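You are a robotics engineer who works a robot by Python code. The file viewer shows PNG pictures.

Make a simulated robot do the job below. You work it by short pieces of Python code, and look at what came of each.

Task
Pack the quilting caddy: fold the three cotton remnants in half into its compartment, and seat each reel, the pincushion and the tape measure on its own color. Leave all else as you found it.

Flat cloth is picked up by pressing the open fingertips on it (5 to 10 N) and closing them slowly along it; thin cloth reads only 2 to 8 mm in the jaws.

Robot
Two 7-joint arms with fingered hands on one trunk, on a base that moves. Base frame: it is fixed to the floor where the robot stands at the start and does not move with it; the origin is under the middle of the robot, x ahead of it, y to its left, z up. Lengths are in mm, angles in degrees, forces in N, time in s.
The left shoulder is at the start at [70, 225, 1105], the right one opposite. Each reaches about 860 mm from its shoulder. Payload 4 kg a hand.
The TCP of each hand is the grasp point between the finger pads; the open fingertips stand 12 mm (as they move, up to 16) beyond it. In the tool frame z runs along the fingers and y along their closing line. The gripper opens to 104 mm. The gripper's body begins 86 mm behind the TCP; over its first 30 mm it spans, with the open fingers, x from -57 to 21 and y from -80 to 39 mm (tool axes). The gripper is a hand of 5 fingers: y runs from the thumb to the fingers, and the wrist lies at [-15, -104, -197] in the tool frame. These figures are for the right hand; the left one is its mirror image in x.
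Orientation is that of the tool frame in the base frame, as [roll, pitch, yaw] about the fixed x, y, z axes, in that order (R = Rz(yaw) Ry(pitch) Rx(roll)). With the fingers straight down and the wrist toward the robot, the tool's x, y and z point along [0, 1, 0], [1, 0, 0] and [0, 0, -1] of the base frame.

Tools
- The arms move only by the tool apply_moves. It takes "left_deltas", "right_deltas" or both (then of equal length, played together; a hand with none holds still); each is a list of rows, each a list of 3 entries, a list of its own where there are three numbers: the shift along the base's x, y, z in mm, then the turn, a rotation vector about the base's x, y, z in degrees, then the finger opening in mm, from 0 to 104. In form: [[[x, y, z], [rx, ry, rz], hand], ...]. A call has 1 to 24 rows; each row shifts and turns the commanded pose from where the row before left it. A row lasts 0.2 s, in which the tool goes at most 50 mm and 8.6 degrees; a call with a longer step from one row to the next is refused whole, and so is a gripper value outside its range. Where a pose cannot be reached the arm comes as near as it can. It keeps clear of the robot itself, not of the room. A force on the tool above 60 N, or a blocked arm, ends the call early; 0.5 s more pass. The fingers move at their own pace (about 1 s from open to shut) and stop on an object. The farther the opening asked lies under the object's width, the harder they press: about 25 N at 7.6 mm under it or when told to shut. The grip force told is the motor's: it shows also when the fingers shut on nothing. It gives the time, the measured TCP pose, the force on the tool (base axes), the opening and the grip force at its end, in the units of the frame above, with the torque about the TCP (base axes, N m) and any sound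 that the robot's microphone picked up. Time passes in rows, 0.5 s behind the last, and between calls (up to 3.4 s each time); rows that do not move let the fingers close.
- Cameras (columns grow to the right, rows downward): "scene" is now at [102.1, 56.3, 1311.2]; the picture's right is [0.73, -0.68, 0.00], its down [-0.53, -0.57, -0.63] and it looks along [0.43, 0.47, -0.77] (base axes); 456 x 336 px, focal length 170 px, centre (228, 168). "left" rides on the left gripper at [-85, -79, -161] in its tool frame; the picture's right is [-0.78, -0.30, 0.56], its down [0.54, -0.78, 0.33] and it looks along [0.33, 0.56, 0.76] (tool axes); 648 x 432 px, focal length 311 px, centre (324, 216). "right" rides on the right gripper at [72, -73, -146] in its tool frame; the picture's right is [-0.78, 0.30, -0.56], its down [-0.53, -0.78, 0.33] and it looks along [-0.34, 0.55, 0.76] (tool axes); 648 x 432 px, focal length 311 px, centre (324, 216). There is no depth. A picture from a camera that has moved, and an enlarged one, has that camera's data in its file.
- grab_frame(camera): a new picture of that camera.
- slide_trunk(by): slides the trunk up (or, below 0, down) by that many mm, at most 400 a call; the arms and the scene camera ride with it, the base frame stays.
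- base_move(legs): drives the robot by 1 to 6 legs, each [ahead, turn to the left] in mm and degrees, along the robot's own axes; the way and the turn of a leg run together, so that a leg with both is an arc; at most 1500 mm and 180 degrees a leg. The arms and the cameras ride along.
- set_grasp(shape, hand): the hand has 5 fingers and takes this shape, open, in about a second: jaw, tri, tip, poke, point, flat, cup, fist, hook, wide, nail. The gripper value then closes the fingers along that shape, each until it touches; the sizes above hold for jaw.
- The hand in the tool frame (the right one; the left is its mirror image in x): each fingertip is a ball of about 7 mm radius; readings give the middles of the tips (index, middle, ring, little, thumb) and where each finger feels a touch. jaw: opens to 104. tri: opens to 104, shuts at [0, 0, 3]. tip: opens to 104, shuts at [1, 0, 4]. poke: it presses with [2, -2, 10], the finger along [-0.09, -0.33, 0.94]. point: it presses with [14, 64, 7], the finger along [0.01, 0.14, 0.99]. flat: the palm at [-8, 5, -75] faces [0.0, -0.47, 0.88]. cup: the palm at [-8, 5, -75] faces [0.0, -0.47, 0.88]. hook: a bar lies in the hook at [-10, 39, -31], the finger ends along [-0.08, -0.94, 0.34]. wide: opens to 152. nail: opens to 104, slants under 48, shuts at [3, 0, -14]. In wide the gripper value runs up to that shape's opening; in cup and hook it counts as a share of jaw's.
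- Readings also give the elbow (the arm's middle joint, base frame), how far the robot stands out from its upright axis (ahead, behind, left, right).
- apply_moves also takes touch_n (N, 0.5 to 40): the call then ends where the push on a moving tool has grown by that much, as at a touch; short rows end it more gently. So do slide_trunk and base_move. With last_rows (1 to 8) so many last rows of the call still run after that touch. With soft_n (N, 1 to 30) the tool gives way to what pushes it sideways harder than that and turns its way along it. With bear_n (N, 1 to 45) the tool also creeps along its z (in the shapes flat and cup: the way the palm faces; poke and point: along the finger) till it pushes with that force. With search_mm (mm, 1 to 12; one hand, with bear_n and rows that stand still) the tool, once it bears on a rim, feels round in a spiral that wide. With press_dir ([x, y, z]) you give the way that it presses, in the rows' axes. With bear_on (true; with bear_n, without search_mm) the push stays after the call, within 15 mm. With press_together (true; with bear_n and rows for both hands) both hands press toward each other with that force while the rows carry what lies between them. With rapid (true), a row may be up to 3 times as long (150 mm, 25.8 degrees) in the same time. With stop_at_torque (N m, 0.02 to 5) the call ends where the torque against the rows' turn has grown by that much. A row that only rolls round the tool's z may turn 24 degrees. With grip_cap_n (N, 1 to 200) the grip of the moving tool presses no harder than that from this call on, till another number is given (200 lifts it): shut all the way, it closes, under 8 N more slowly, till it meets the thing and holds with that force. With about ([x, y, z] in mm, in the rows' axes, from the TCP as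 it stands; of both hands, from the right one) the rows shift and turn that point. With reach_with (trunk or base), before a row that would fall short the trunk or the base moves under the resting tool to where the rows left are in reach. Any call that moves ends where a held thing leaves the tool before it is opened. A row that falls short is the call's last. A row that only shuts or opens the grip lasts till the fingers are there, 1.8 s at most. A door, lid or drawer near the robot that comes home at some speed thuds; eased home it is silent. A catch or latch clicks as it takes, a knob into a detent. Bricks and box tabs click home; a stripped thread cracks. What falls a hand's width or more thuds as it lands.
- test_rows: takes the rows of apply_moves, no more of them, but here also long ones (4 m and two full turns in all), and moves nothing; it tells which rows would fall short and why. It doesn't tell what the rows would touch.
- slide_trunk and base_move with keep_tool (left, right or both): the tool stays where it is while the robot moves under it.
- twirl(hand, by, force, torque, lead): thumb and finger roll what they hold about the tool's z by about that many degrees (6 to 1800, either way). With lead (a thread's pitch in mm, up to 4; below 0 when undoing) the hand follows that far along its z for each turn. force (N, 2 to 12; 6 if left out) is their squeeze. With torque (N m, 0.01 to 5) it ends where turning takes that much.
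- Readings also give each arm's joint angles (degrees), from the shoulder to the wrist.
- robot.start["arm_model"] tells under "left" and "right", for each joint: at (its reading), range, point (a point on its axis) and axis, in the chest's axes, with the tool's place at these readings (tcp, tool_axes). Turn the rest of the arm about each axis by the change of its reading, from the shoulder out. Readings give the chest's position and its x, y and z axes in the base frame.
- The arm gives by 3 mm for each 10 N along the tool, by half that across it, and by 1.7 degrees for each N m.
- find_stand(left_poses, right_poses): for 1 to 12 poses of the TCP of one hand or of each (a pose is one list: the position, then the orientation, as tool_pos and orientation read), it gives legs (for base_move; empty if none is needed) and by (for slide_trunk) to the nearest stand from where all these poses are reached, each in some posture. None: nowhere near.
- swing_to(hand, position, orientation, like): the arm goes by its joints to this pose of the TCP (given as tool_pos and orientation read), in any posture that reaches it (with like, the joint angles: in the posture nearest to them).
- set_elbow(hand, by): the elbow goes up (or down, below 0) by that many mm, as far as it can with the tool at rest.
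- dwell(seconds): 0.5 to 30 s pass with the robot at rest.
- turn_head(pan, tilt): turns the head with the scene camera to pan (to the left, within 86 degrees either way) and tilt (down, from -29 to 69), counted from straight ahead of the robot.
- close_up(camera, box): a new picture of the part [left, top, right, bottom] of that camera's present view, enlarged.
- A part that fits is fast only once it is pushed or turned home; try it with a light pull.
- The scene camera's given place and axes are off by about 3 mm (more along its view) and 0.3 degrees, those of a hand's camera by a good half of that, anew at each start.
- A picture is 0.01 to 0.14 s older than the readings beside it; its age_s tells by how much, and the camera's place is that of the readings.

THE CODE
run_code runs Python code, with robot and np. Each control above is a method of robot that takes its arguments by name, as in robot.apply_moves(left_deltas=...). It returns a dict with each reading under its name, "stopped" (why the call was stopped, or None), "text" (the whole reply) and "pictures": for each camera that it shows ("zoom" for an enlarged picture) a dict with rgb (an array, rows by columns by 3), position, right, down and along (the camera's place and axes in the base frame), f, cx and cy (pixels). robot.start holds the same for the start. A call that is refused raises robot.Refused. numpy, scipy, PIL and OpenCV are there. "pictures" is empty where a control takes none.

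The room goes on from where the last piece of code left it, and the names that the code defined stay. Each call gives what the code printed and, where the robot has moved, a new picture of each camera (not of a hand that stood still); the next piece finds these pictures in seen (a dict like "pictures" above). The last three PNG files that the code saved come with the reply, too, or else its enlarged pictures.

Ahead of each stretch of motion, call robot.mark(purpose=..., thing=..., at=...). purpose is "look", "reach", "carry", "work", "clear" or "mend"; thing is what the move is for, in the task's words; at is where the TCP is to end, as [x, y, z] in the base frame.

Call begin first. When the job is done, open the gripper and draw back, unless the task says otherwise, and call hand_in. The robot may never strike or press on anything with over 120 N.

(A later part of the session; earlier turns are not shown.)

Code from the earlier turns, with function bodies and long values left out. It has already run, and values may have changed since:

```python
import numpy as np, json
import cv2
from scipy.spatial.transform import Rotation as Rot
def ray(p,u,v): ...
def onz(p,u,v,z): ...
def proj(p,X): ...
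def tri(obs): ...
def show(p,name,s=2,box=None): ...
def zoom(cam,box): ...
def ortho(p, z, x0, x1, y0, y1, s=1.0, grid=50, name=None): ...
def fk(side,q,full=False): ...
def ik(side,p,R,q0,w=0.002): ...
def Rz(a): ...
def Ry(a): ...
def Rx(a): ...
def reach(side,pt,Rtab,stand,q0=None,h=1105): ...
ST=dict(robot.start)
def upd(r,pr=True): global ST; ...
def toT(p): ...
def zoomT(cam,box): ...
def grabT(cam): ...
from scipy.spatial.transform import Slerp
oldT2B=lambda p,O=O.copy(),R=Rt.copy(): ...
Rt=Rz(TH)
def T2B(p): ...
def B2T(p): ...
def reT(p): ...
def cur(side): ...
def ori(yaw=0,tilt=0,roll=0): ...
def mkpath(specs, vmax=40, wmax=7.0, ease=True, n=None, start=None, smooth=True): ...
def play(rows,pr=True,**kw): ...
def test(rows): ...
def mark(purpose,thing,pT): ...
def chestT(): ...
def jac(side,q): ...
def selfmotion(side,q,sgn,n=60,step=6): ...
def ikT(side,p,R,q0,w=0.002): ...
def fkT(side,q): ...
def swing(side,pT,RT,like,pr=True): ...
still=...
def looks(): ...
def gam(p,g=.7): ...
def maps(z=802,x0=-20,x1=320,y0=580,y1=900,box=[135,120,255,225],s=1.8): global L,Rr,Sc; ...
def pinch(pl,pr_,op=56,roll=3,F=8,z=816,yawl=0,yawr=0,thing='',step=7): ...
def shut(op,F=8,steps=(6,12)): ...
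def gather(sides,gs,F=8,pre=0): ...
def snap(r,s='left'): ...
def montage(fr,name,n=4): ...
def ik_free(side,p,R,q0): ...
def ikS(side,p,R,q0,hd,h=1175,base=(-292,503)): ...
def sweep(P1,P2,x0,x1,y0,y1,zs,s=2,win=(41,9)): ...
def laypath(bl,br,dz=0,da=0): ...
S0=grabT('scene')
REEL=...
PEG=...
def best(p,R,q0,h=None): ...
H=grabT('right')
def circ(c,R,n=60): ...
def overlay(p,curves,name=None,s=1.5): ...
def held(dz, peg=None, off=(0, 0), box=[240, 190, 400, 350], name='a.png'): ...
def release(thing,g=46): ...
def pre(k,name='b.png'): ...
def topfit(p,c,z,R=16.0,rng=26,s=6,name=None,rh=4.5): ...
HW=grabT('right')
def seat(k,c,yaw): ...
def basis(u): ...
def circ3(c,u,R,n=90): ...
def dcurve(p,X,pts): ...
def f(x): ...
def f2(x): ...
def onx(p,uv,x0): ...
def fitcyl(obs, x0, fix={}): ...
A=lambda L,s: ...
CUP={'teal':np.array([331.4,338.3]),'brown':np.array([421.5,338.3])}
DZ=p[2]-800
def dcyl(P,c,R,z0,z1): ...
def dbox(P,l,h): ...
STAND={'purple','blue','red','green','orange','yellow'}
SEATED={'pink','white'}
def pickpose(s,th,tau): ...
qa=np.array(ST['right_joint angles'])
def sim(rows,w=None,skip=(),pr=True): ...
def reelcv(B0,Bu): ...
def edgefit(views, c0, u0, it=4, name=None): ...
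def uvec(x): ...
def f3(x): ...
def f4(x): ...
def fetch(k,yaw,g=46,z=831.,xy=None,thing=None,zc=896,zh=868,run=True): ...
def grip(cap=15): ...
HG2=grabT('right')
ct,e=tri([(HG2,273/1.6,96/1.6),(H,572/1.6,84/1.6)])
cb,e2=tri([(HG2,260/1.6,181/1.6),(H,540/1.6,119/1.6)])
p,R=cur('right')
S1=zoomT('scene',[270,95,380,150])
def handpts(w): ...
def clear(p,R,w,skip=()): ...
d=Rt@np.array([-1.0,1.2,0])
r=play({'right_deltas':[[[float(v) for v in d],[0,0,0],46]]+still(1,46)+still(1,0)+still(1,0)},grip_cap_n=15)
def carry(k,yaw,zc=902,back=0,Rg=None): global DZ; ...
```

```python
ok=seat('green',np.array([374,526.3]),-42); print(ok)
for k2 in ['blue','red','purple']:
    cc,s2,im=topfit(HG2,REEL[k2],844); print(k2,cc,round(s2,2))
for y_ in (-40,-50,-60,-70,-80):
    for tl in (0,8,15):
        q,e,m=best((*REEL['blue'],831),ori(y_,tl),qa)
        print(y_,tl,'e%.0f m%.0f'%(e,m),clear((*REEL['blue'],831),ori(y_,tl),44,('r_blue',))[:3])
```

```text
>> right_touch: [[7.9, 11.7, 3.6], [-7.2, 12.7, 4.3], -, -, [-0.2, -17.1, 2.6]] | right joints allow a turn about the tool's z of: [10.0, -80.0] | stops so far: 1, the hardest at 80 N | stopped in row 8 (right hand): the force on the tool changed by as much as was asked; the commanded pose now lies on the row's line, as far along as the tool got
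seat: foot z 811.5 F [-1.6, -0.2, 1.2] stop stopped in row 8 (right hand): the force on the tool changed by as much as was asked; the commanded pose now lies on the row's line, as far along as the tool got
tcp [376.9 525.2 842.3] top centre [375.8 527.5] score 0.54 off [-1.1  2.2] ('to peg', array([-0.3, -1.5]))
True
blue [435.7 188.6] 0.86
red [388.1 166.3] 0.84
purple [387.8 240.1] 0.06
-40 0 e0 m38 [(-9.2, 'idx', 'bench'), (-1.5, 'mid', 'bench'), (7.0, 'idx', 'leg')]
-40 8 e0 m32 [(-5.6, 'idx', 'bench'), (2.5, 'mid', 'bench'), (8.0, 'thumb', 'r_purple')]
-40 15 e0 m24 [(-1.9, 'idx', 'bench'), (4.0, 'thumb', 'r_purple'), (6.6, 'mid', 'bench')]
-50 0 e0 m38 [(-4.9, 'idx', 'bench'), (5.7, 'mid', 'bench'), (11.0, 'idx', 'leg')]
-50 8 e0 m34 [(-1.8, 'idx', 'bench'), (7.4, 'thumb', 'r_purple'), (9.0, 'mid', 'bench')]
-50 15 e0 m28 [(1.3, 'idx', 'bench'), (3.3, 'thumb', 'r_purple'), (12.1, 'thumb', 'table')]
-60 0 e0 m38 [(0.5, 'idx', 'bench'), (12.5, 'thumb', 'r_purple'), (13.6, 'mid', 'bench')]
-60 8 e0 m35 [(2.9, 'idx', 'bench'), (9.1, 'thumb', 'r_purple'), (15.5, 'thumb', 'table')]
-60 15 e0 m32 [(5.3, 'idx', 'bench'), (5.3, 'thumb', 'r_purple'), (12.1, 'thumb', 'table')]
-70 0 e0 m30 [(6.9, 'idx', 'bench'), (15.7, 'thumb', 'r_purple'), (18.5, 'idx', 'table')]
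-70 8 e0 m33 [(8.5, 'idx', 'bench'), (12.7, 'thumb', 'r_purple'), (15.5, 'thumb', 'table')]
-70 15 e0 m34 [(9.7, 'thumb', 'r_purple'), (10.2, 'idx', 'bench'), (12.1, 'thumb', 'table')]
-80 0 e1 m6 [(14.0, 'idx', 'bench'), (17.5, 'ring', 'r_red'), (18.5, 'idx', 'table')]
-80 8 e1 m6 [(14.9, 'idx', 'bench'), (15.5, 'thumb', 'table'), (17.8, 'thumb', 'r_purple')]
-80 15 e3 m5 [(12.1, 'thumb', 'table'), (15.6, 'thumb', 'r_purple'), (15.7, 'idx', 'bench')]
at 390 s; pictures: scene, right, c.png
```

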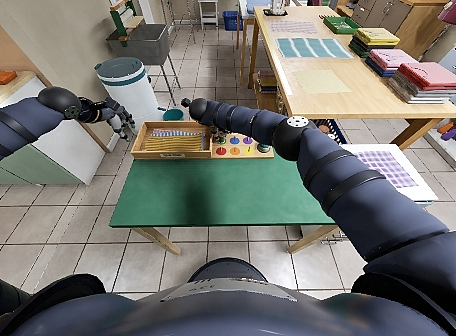

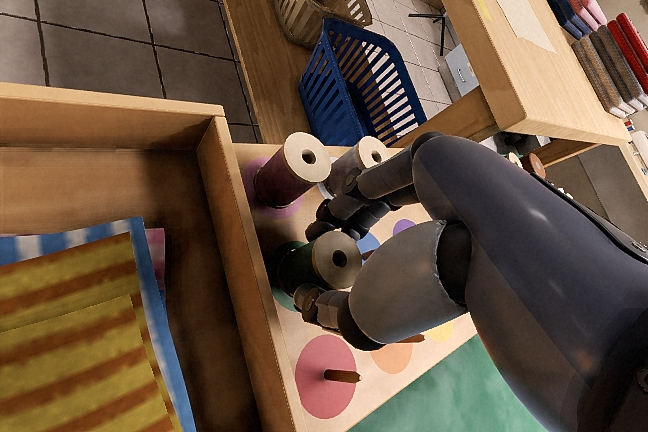

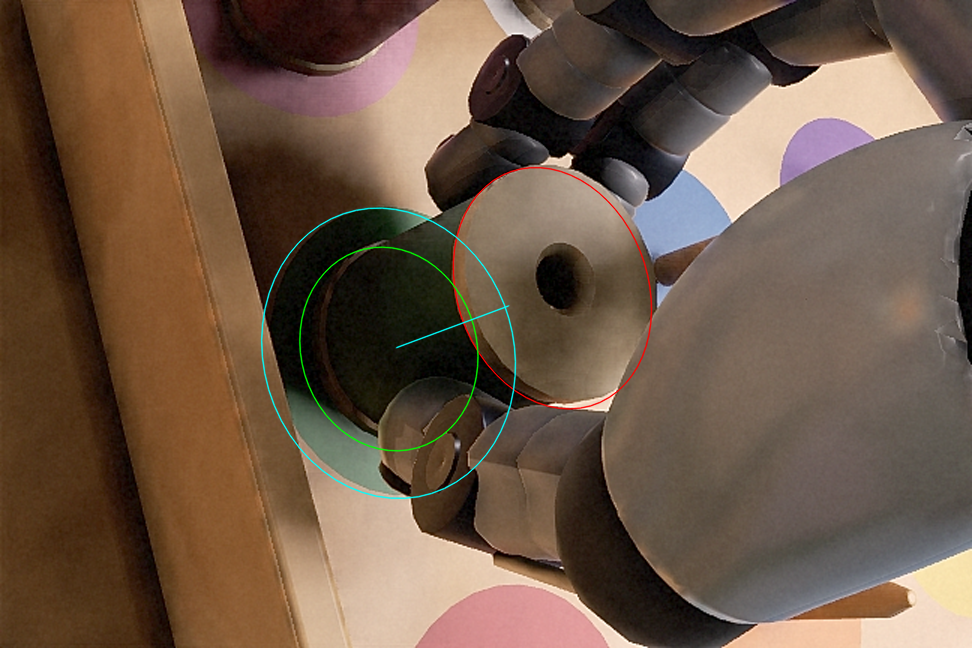

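```python
SEATED.add('green'); REEL['blue']=(434.6,188.9); REEL['red']=(387.3,166.2); REEL['purple']=(386.2,241.7)
r=release('green reel',41); print(r['right_gripper_width'],r.get('right_touch'))
SEATED.discard('green')
def fetch(k,yaw,g=45,z=831.,xy=None,thing=None,zc=896,zh=868,prev=None):
    p,R=cur('right'); t=np.array(REEL[k] if xy is None else xy,float); Rg=ori(yaw)
    S=Slerp([0,1],Rot.from_matrix([R,Rg]))
    m1=p[:2]+(t-p[:2])*.1; m2=p[:2]+(t-p[:2])*.88
    rows=mkpath({'right':[((p[0],p[1],max(p[2],876)),None,None),((*m1,zc),S(.1).as_matrix(),g),((*m2,zc-6),S(.92).as_matrix(),g),((*t,zh),Rg,g),((*t,z),Rg,g)]},vmax=34,wmax=6.5)
    tt=test(rows); m=sim(rows,skip=('r_'+k,'p_%s'%prev),pr=False); print('rows',len(rows['right_deltas']),'min clearance',m)
    if not tt.startswith('every') or m<3: print(tt); sim(rows,skip=('r_'+k,'p_%s'%prev)); return None
    mark('reach',thing or k+' reel',[*t,z])
    r=play(rows,pr=False); p,_=cur('right'); print('at',p,'F',r['right_ft_force'],'w',r['right_gripper_width'],'touch',r.get('right_touch'),'stop',r['stopped'],'q',r['right_joint angles'])
    return r
SEATED.add('green')
r=fetch('blue',-70,prev='green')
if r:
    c,sc,o=pre('blue')
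    if sc>.35 and abs(o[0])<3 and abs(o[1]-1)<3 and not r['stopped'] and not r.get('right_touch'): r=grip(); c,sc,o=pre('blue','c.png')
Sz=zoomT('scene',[200,115,280,165]); show(Sz,'a.png',2)
```

```text
>> left_mean force: [-0.67, -0.65, -0.46] | right_mean force: [-1.38, 0.09, 0.78] | right joints allow a turn about the tool's z of: [10.0, -80.0] | stops so far: 1, the hardest at 80 N
40.3 None
rows 14 min clearance 6.4
  >> right joints allow a turn about the tool's z of: [0.0, -80.0] | stops so far: 1, the hardest at 80 N
at [433.8 188.6 830.5] F [0.0, 0.3, 0.6] w 43.6 touch None stop None q [78.8, 14.4, -98.6, 31.9, -123.9, 76.4, -83.3]
reel [436.6 190.5] score 0.51 tool off [ 3.2 -0.9]
at 395 s; pictures: scene, right, b.png, a.png
```

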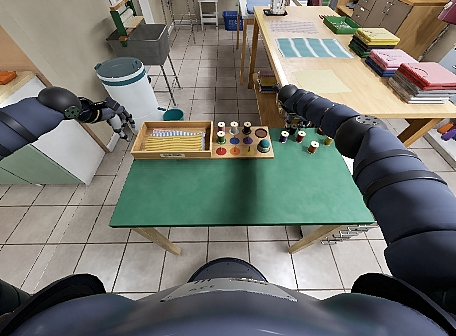

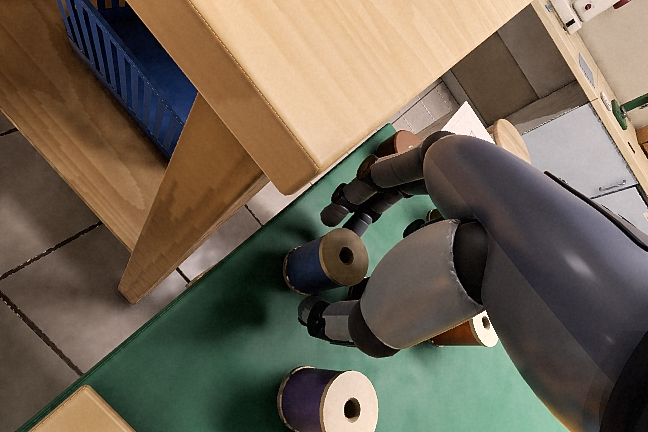

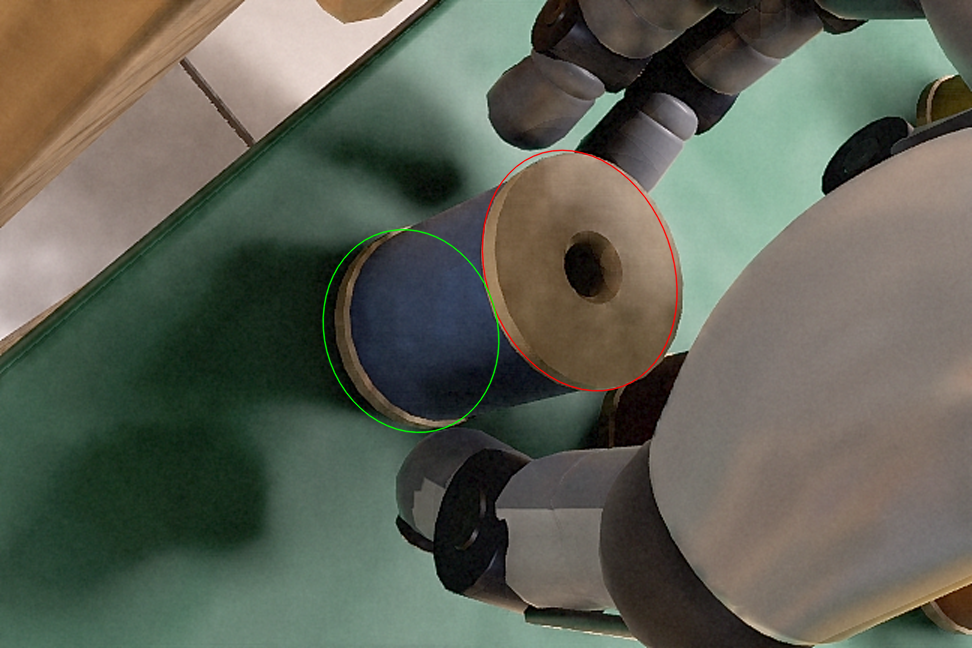

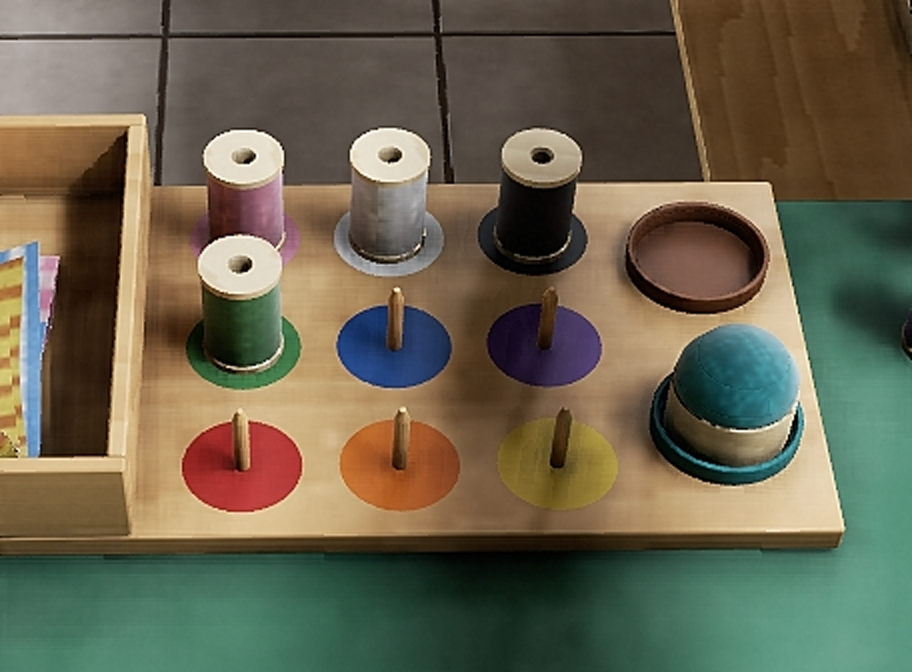

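```python
def topfit(p,c,z,R=16.0,rng=26,s=6,name=None,rh=4.7):
    im=ortho(p,z,c[0]-rng,c[0]+rng,c[1]-rng,c[1]+rng,s,0)
    g=cv2.GaussianBlur(np.log(im.astype(np.float32).mean(2)+20),(0,0),1.2)
    gx=cv2.Sobel(g,cv2.CV_32F,1,0)/8; gy=cv2.Sobel(g,cv2.CV_32F,0,1)/8
    mag=np.hypot(gx,gy)+1e-6; k=np.minimum(mag,0.015)/mag/0.015; gx*=k; gy*=k
    n=int(2*(R+1.5)*s)|1; yy,xx=np.mgrid[:n,:n]-n//2; rr=np.hypot(xx,yy)+1e-6
    v=np.array(c[:2])-p['position'][:2]; v=v/np.linalg.norm(v); away=(-yy*v[0]-xx*v[1])/rr
    wo=np.exp(-.5*((rr/s-R)/.3)**2)*(away>-.15); wo/=wo.sum()
    wi=np.exp(-.5*((rr/s-rh)/.3)**2); wi/=wi.sum()
    W=.6*wi-.4*wo
    res=cv2.matchTemplate(gx,(W*xx/rr).astype(np.float32),cv2.TM_CCORR)+cv2.matchTemplate(gy,(W*yy/rr).astype(np.float32),cv2.TM_CCORR)
    i,j=np.unravel_index(res.argmax(),res.shape); i+=n//2; j+=n//2
    cc=np.array([c[0]+rng-(i+.5)/s,c[1]+rng-(j+.5)/s])
    return cc,float(res.max()),im
c,sc,o=pre('blue','c.png')
if abs(o[0])<3:
    r=grip(); c,sc,o=pre('blue','c.png')
    tc=r.get('right_touch')
    if tc and tc[0] and tc[1] and tc[4]: c=carry('blue',-45,back=8)
```

```text
reel [436.6 190.2] score 0.58 tool off [ 3.1 -0.5]
at 395 s; pictures: c.png
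```

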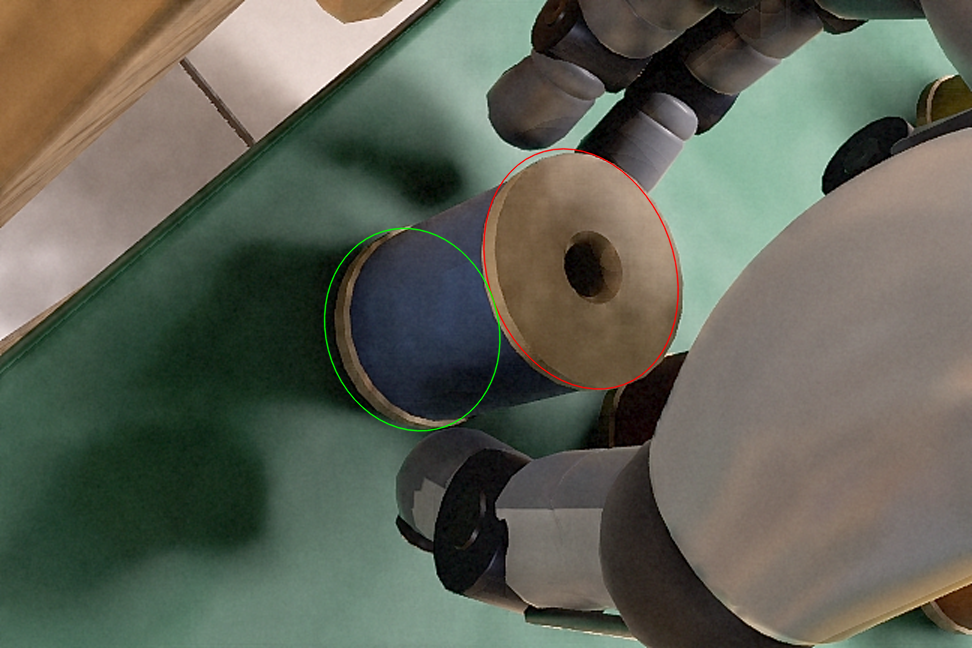

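```python
def topfit(p,c,z,R=15.7,rng=26,s=6,name=None,rh=4.7):
    im=ortho(p,z,c[0]-rng,c[0]+rng,c[1]-rng,c[1]+rng,s,0)
    f_=cv2.GaussianBlur(np.log(im.astype(np.float32)+20),(0,0),1.2)
    GX=cv2.Sobel(f_,cv2.CV_32F,1,0)/8; GY=cv2.Sobel(f_,cv2.CV_32F,0,1)/8
    v=np.array(c[:2])-p['position'][:2]; v=v/np.linalg.norm(v); a0=np.arctan2(-v[0],-v[1])
    N=im.shape[0]; m=int((R+1.5)*s); tot=np.zeros((N-2*m,N-2*m),np.float32); cnt=0
    for rad,angs in ((R,a0+np.linspace(-1.7,1.7,48)),(rh,np.linspace(0,2*np.pi,24,endpoint=False))):
        for t in angs:
            dx,dy=int(round(rad*s*np.cos(t))),int(round(rad*s*np.sin(t))); sl=(slice(m+dy,N-m+dy),slice(m+dx,N-m+dx))
            e=np.abs(GX[sl]*np.cos(t)+GY[sl]*np.sin(t)).max(2); tot+=np.minimum(e,.03)/.03; cnt+=1
    i,j=np.unravel_index(tot.argmax(),tot.shape); i+=m; j+=m
    return np.array([c[0]+rng-(i+.5)/s,c[1]+rng-(j+.5)/s]),float(tot.max()/cnt),im
c,sc,o=pre('blue','c.png')
r=grip(); c,sc,o=pre('blue','c.png')
tc=r.get('right_touch')
if tc and tc[0] and tc[1] and tc[4]: c=carry('blue',-45,back=8)
```

```text
reel [435.6 189.3] score 1.0 tool off [ 1.9 -0.1]
  >> left_mean force: [0.08, 0.46, -1.06] | right_mean force: [-0.03, -0.12, 1.1] | right_touch: [[5.3, 12.9, 3.6], [-6.8, 14.0, 3.1], -, -, [0.3, -16.0, 3.4]] | right joints allow a turn about the tool's z of: [0.0, -80.0] | stops so far: 1, the hardest at 80 N
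grip w 23.4 g 11.0 touch [[5.3, 12.9, 3.6], [-6.8, 14.0, 3.1], None, None, [0.3, -16.0, 3.4]] F [-0.3, -0.1, 1.1] stop None
reel [434.3 189.7] score 1.0 tool off [ 0.3 -0.7]
rows 13 min clearance 12.3
  >> right_touch: [[6.7, 13.7, 4.9], [-7.7, 12.9, 4.2], -, -, [-1.2, -15.7, 3.5]] | right joints allow a turn about the tool's z of: [30.0, -80.0] | stops so far: 1, the hardest at 80 N
in-hand [ 0.3 -0.5] F [-0.1, -0.7, 0.2] w 21.2 g 15.0 stop None q [83.4, 0.9, -98.6, 57.0, -127.3, 88.2, -74.1]
tcp [375.5 465.3 878.8] top centre [374.8 465.8] score 0.9 off [-0.8  0.6] ('to peg', array([0.7, 0.2]))
at 400 s; pictures: scene, right, c.png, a.png, b.png
```

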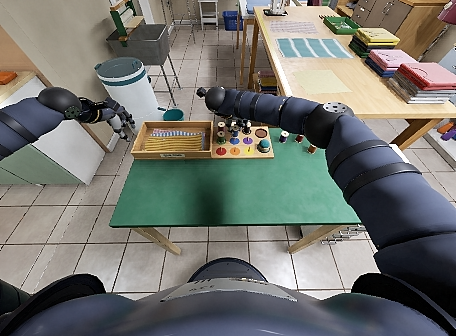

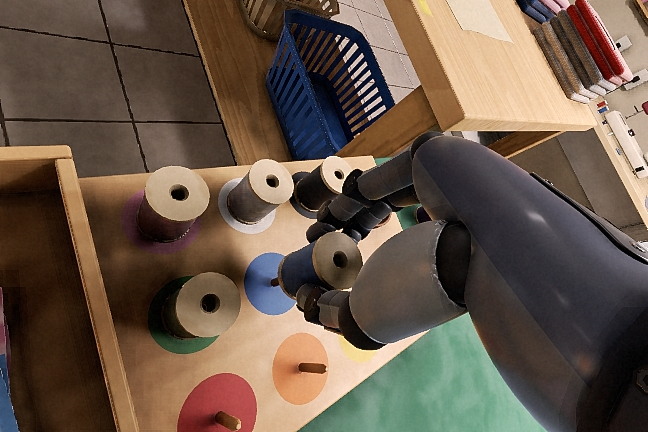

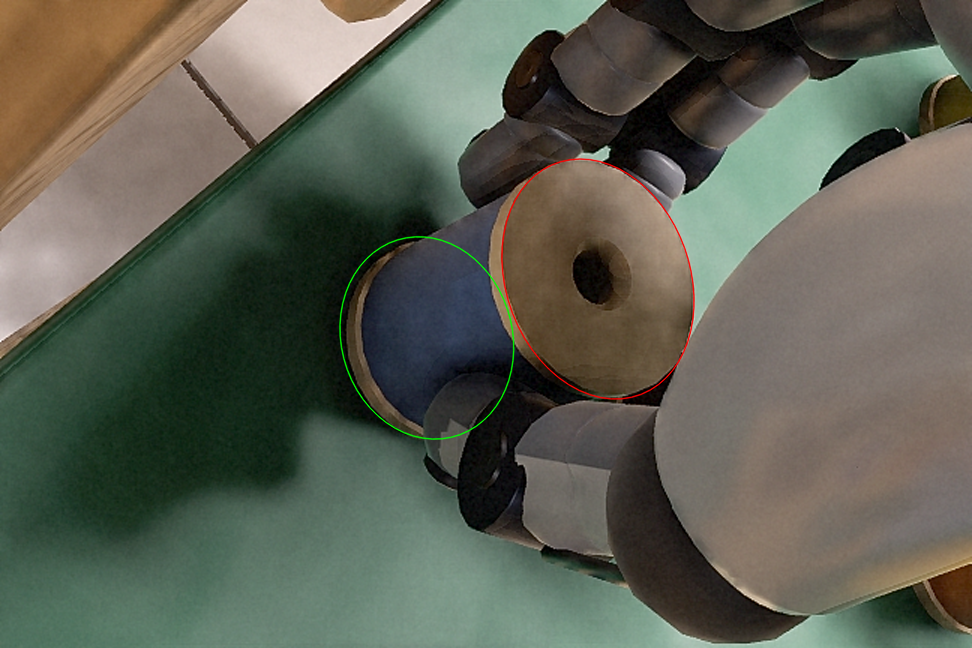

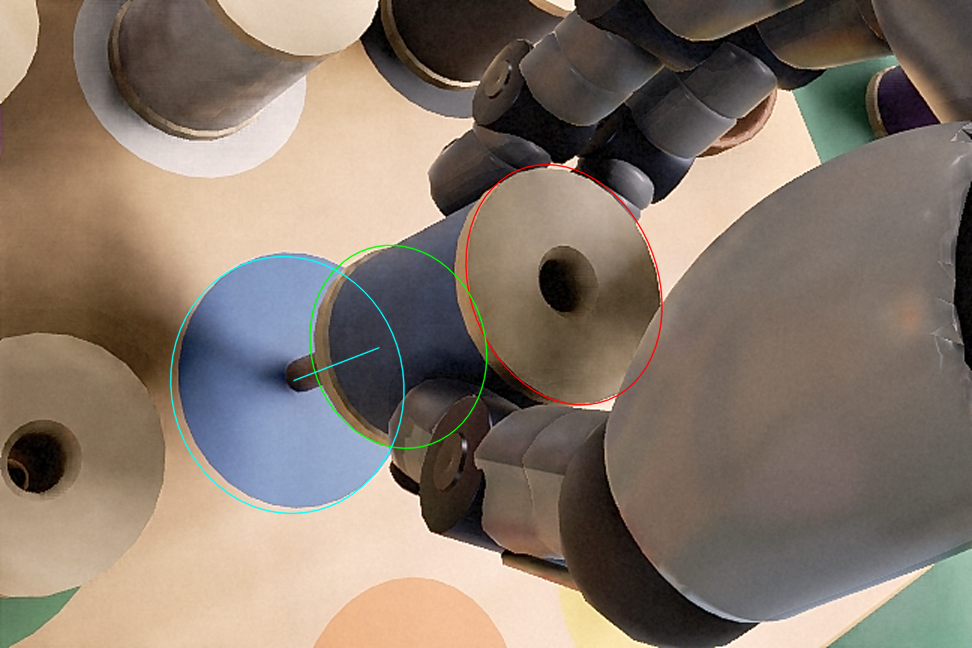

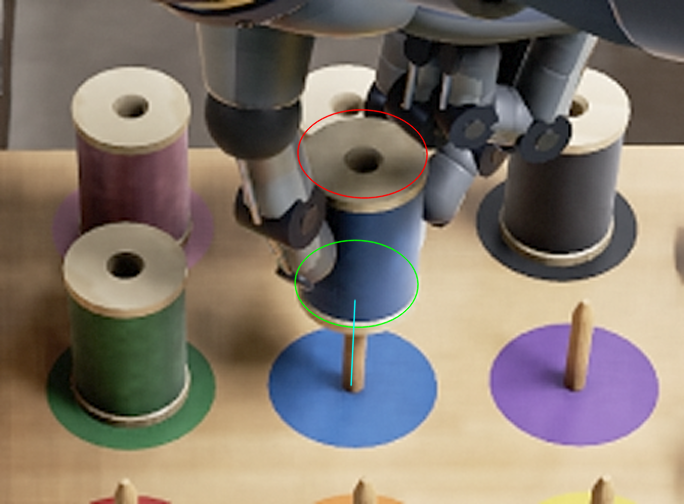

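```python
def nextreel(prev,c,ypl,k,ypk,ypl2,back=0):
    ok=seat(prev,c,ypl); print('seated',ok)
    if not ok: return None
    r=release(prev+' reel',41); SEATED.add(prev)
    if r.get('right_touch'): print('still touching',r['right_touch']); return None
    r=fetch(k,ypk,prev=prev)
    if not r: return None
    c,sc,o=pre(k,'c.png')
    if not(sc>.6 and abs(o[0]-.7)<3 and abs(o[1]-.5)<3 and not r['stopped'] and not r.get('right_touch')): return None
    r=grip(); tc=r.get('right_touch')
    if not(tc and tc[0] and tc[1] and tc[4]): return None
    return carry(k,ypl2,back=back)
c=nextreel('blue',np.array([373.9,466.1]),-45,'purple',-42,-45)
```

```text
>> right_touch: [[6.2, 11.9, 4.0], [-7.2, 13.0, 3.6], -, -, [-0.8, -16.5, 3.4]] | right joints allow a turn about the tool's z of: [20.0, -80.0] | stops so far: 1, the hardest at 80 N | stopped in row 8 (right hand): the force on the tool changed by as much as was asked; the commanded pose now lies on the row's line, as far along as the tool got
seat: foot z 812.0 F [-1.2, -0.2, 2.6] stop stopped in row 8 (right hand): the force on the tool changed by as much as was asked; the commanded pose now lies on the row's line, as far along as the tool got
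tcp [377.5 465.9 842.1] top centre [376.1 467.4] score 0.91 off [-1.4  1.4] ('to peg', array([-0.6, -1.4]))
seated True
  >> left_mean force: [-0.03, -0.24, -1.73] | right_mean force: [-1.4, 1.3, 1.45] | right joints allow a turn about the tool's z of: [20.0, -80.0] | stops so far: 1, the hardest at 80 N
rows 11 min clearance 11.6
  >> right joints allow a turn about the tool's z of: [60.0, -60.0] | stops so far: 1, the hardest at 80 N
at [386.2 241.6 830.4] F [-1.5, 1.5, 1.9] w 43.6 touch None stop None q [81.4, 30.8, -102.7, 71.4, -130.9, 71.2, -83.7]
reel [386.8 242.4] score 0.99 tool off [ 0.9 -0.1]
  >> left_mean force: [1.58, 0.19, -1.42] | right_mean force: [-1.28, 1.32, 1.43] | right_touch: [[5.5, 12.1, 4.3], [-7.8, 14.0, 4.1], -, -, [-0.2, -15.6, 3.0]] | right joints allow a turn about the tool's z of: [60.0, -60.0] | stops so far: 1, the hardest at 80 N
grip w 21.6 g 15.3 touch [[5.5, 12.1, 4.3], [-7.8, 14.0, 4.1], None, None, [-0.2, -15.6, 3.0]] F [-1.3, 1.6, 0.8] stop None
rows 10 min clearance 24.2
  >> right_touch: [[6.7, 12.0, 3.8], [-8.0, 14.2, 4.4], -, -, [-1.3, -15.2, 2.6]] | right joints allow a turn about the tool's z of: [40.0, -80.0] | stops so far: 1, the hardest at 80 N
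in-hand [-1.6  0.9] F [-2.4, 0.9, 1.0] w 21.2 g 15.0 stop None q [84.8, 10.7, -100.3, 66.2, -126.7, 85.8, -74.8]
tcp [376.2 407.4 878.4] top centre [375.6 406. ] score 0.83 off [-0.6 -1.4] ('to peg', array([-0.1,  0. ]))
at 410 s; pictures: scene, right, c.png, a.png, b.png
```

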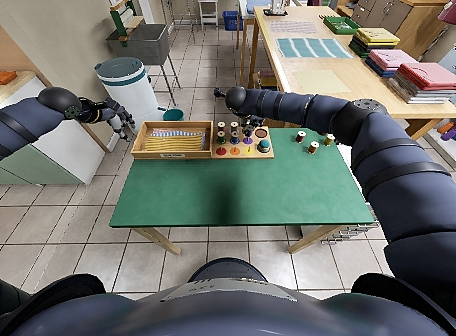

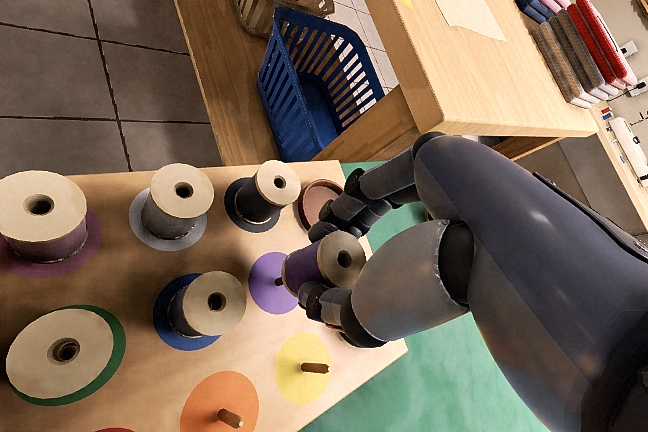

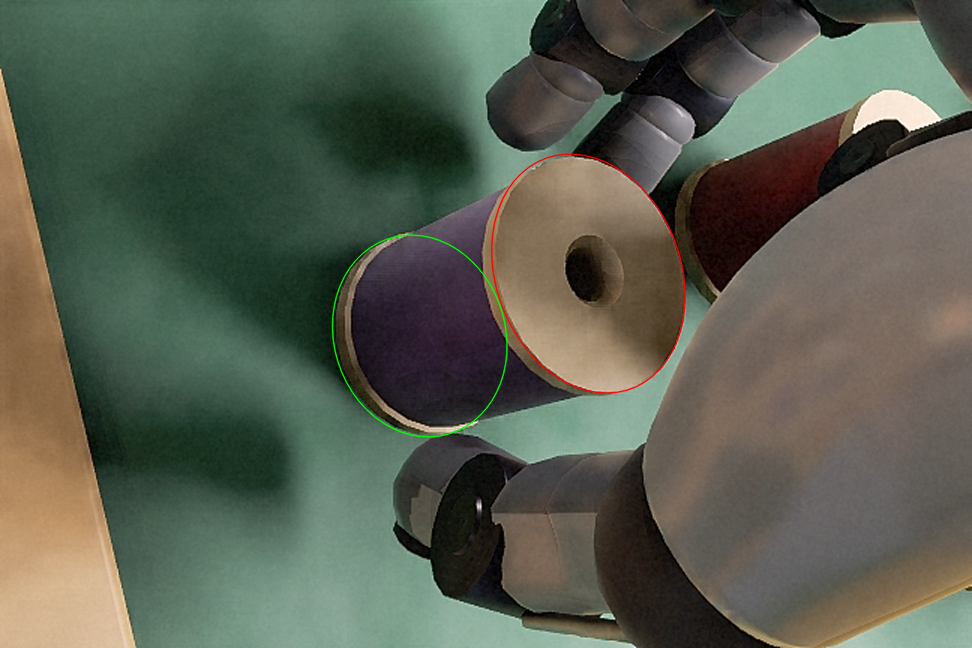

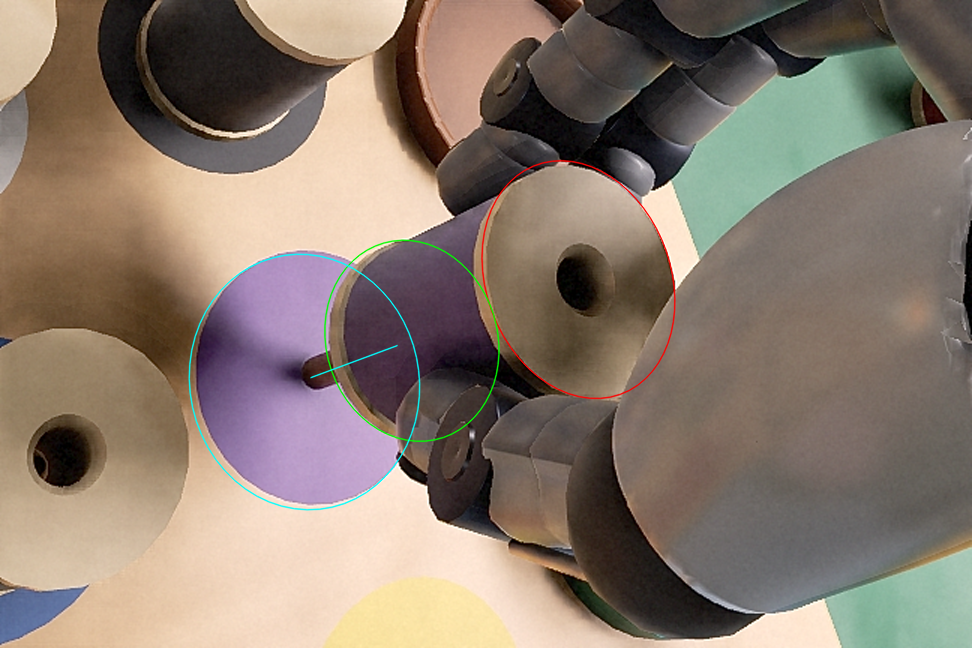

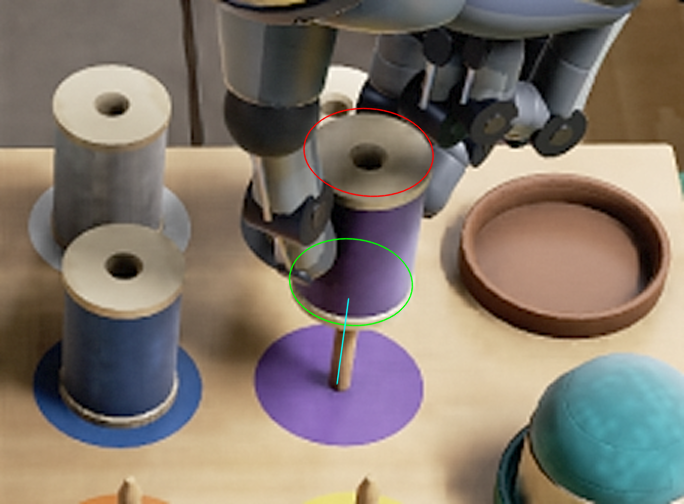

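```python
c=nextreel('purple',np.array([375.2,406.2]),-45,'red',-40,-42)
```

```text
>> right_touch: [[6.4, 11.8, 4.0], [-7.5, 14.3, 3.9], -, -, [-0.9, -14.7, 2.4]] | right joints allow a turn about the tool's z of: [40.0, -80.0] | stops so far: 1, the hardest at 80 N
seat: foot z 811.0 F [0.9, 0.5, 2.6] stop None
tcp [376.6 407.  841.5] top centre [375.7 405.1] score 0.88 off [-0.9 -1.9] ('to peg', array([-0.2,  0.9]))
seated True
  >> left_mean force: [-0.96, 0.36, -1.42] | right_mean force: [0.69, 0.18, 0.95] | right joints allow a turn about the tool's z of: [40.0, -80.0] | stops so far: 1, the hardest at 80 N
rows 12 min clearance 11.4
  >> right joints allow a turn about the tool's z of: [60.0, -50.0] | stops so far: 1, the hardest at 80 N
at [387.7 166.  831.1] F [2.2, 0.6, 0.2] w 43.2 touch None stop None q [80.8, 38.8, -101.7, 70.6, -130.4, 64.5, -92.5]
reel [387.2 166.3] score 0.99 tool off [-0.2 -0.6]
  >> left_mean force: [0.86, -0.14, -1.38] | right_mean force: [2.11, 0.93, -0.5] | right_touch: [[9.2, 12.9, 5.2], [-5.8, 11.3, 3.4], -, -, [1.4, -15.1, 1.9]] | right joints allow a turn about the tool's z of: [60.0, -50.0] | stops so far: 1, the hardest at 80 N
grip w 22.7 g 14.7 touch [[9.2, 12.9, 5.2], [-5.8, 11.3, 3.4], None, None, [1.4, -15.1, 1.9]] F [1.7, 1.3, -0.7] stop None
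rows 15 min clearance 25.7
  >> right_touch: [[6.9, 13.2, 3.5], [-6.1, 11.7, 2.9], -, -, [1.7, -15.4, 2.8]] | right joints allow a turn about the tool's z of: [40.0, -90.0] | stops so far: 1, the hardest at 80 N
in-hand [1.6 0.3] F [0.8, -1.1, -0.6] w 22.7 g 14.7 stop None q [83.4, -1.8, -99.3, 68.3, -126.8, 94.3, -66.1]
tcp [312.4 524.6 879. ] top centre [313.8 526.4] score 0.99 off [1.4 1.8] ('to peg', array([-0.3, -0.4]))
at 422 s; pictures: scene, right, c.png, a.png, b.png
```

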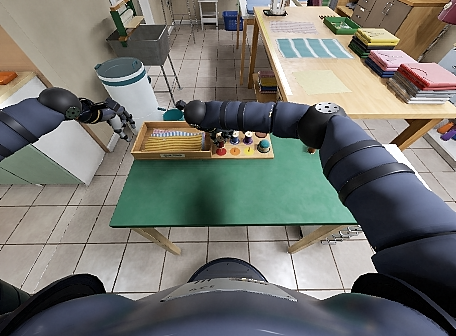

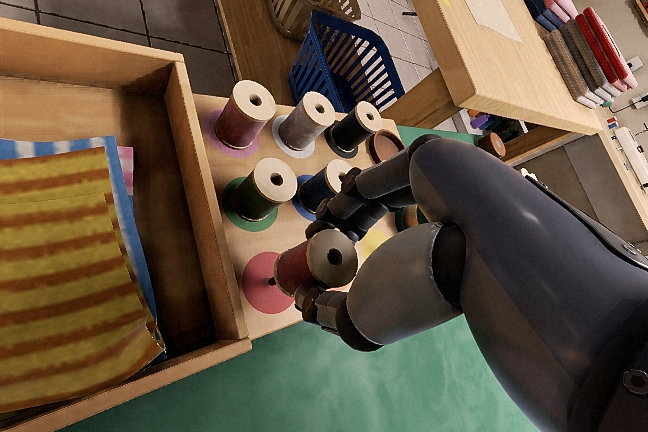

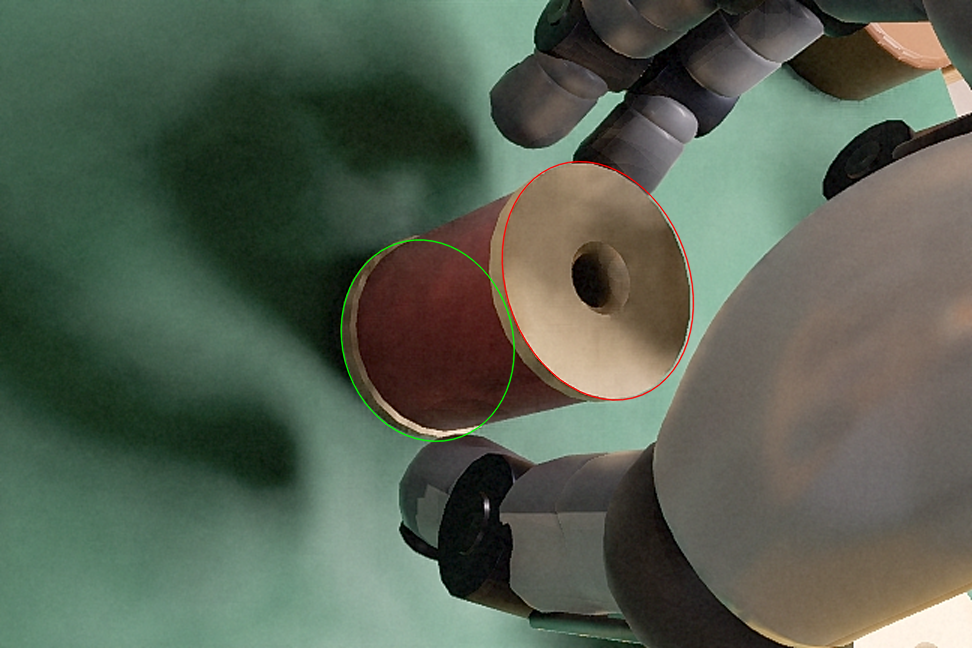

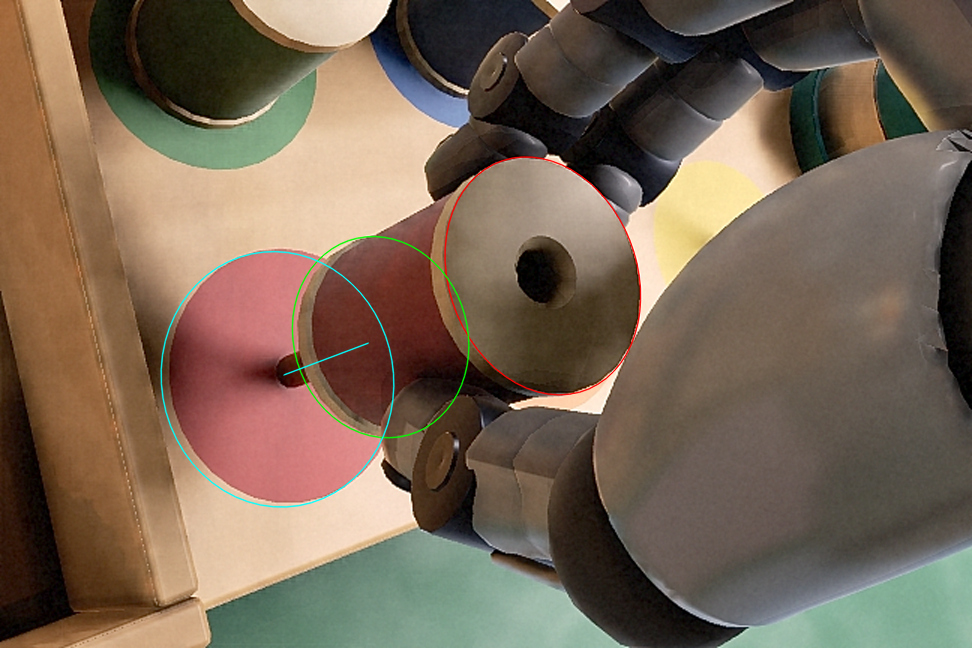

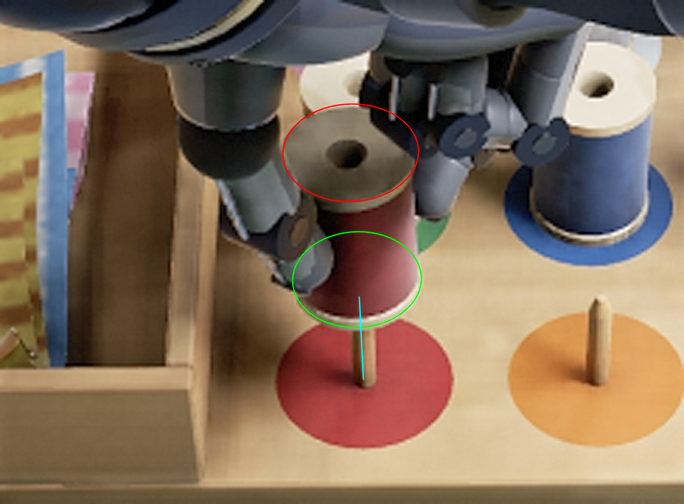

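```python
c=nextreel('red',np.array([313.6,526.5]),-42,'orange',-42,-45)
```

```text
>> right_touch: [[8.4, 12.6, 4.0], [-5.9, 12.4, 2.7], -, -, [1.1, -15.8, 2.8]] | right joints allow a turn about the tool's z of: [40.0, -90.0] | stops so far: 1, the hardest at 80 N
seat: foot z 810.9 F [-0.2, 0.5, 3.1] stop None
tcp [312.4 524.7 841.8] top centre [313.9 525.6] score 1.0 off [1.4 0.9] ('to peg', array([-0.4,  0.4]))
seated True
  >> left_mean force: [-0.88, 0.92, -1.22] | right_mean force: [0.65, 0.79, 0.8] | right joints allow a turn about the tool's z of: [40.0, -90.0] | stops so far: 1, the hardest at 80 N
rows 16 min clearance 13.0
  >> right joints allow a turn about the tool's z of: [100.0, -50.0] | stops so far: 1, the hardest at 80 N
at [321.6 126.4 831. ] F [-0.2, 0.6, 0.8] w 44.3 touch None stop None q [78.6, 52.1, -99.2, 87.6, -135.7, 68.6, -87.6]
reel [322.  127.3] score 0.98 tool off [ 1.  -0.3]
  >> left_mean force: [-0.69, 0.79, -1.03] | right_mean force: [-0.02, 1.0, 0.7] | right_touch: [[7.1, 12.4, 3.4], [-6.8, 13.0, 3.1], -, -, [-0.7, -16.2, 3.2]] | right joints allow a turn about the tool's z of: [100.0, -50.0] | stops so far: 1, the hardest at 80 N
grip w 22.3 g 14.0 touch [[7.1, 12.4, 3.4], [-6.8, 13.0, 3.1], None, None, [-0.7, -16.2, 3.2]] F [0.3, 1.2, 0.1] stop None
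rows 15 min clearance 25.6
  >> right joints allow a turn about the tool's z of: [110.0, -60.0] | stops so far: 1, the hardest at 80 N | stopped in row 7 (right hand): the held thing left the tool; the commanded pose is now the measured one
in-hand [ 1.1 -0.2] F [0.8, 1.9, -0.3] w 1.8 g 0.0 stop stopped in row 7 (right hand): the held thing left the tool; the commanded pose is now the measured one q [84.7, 47.6, -95.6, 94.7, -131.7, 82.4, -84.8]
at 432 s; pictures: scene, right, c.png
```

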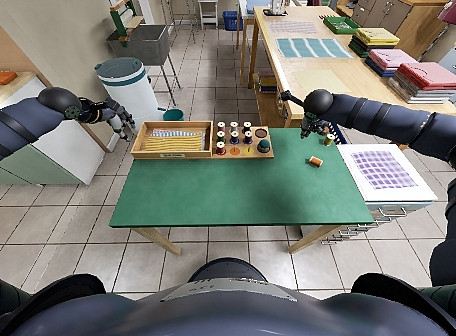

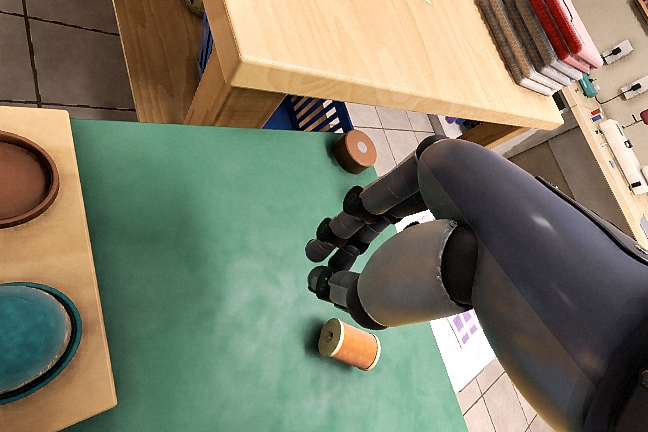

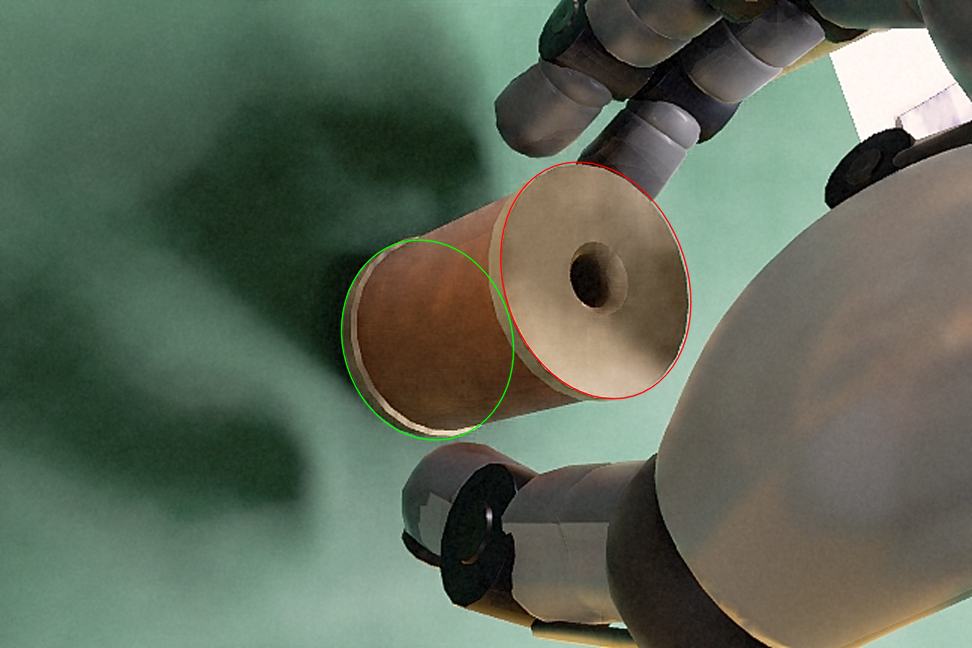

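```python
STAND={'yellow'}
print(cur('right'),ST['right_fingertips'])
Zo=zoomT('right',[290,295,410,395]); show(Zo,'a.png',1.5)
So=zoomT('scene',[295,145,335,175]); show(So,'b.png',2)
Sz=zoomT('scene',[200,110,345,180]); show(Sz,'c.png',2.2)
```

```text
(array([319.4, 194.4, 902.6]), array([[ 0.7,  0.7, -0. ],
       [ 0.7, -0.7,  0. ],
       [ 0. , -0. , -1. ]])) [[8.6, 7.5, 4.5], [-8.7, 7.5, 3.9], [-24.3, -6.1, -55.8], [-36.3, -8.7, -61.1], [-0.2, -10.7, 2.9]]
at 432 s; pictures: a.png, b.png, c.png
```

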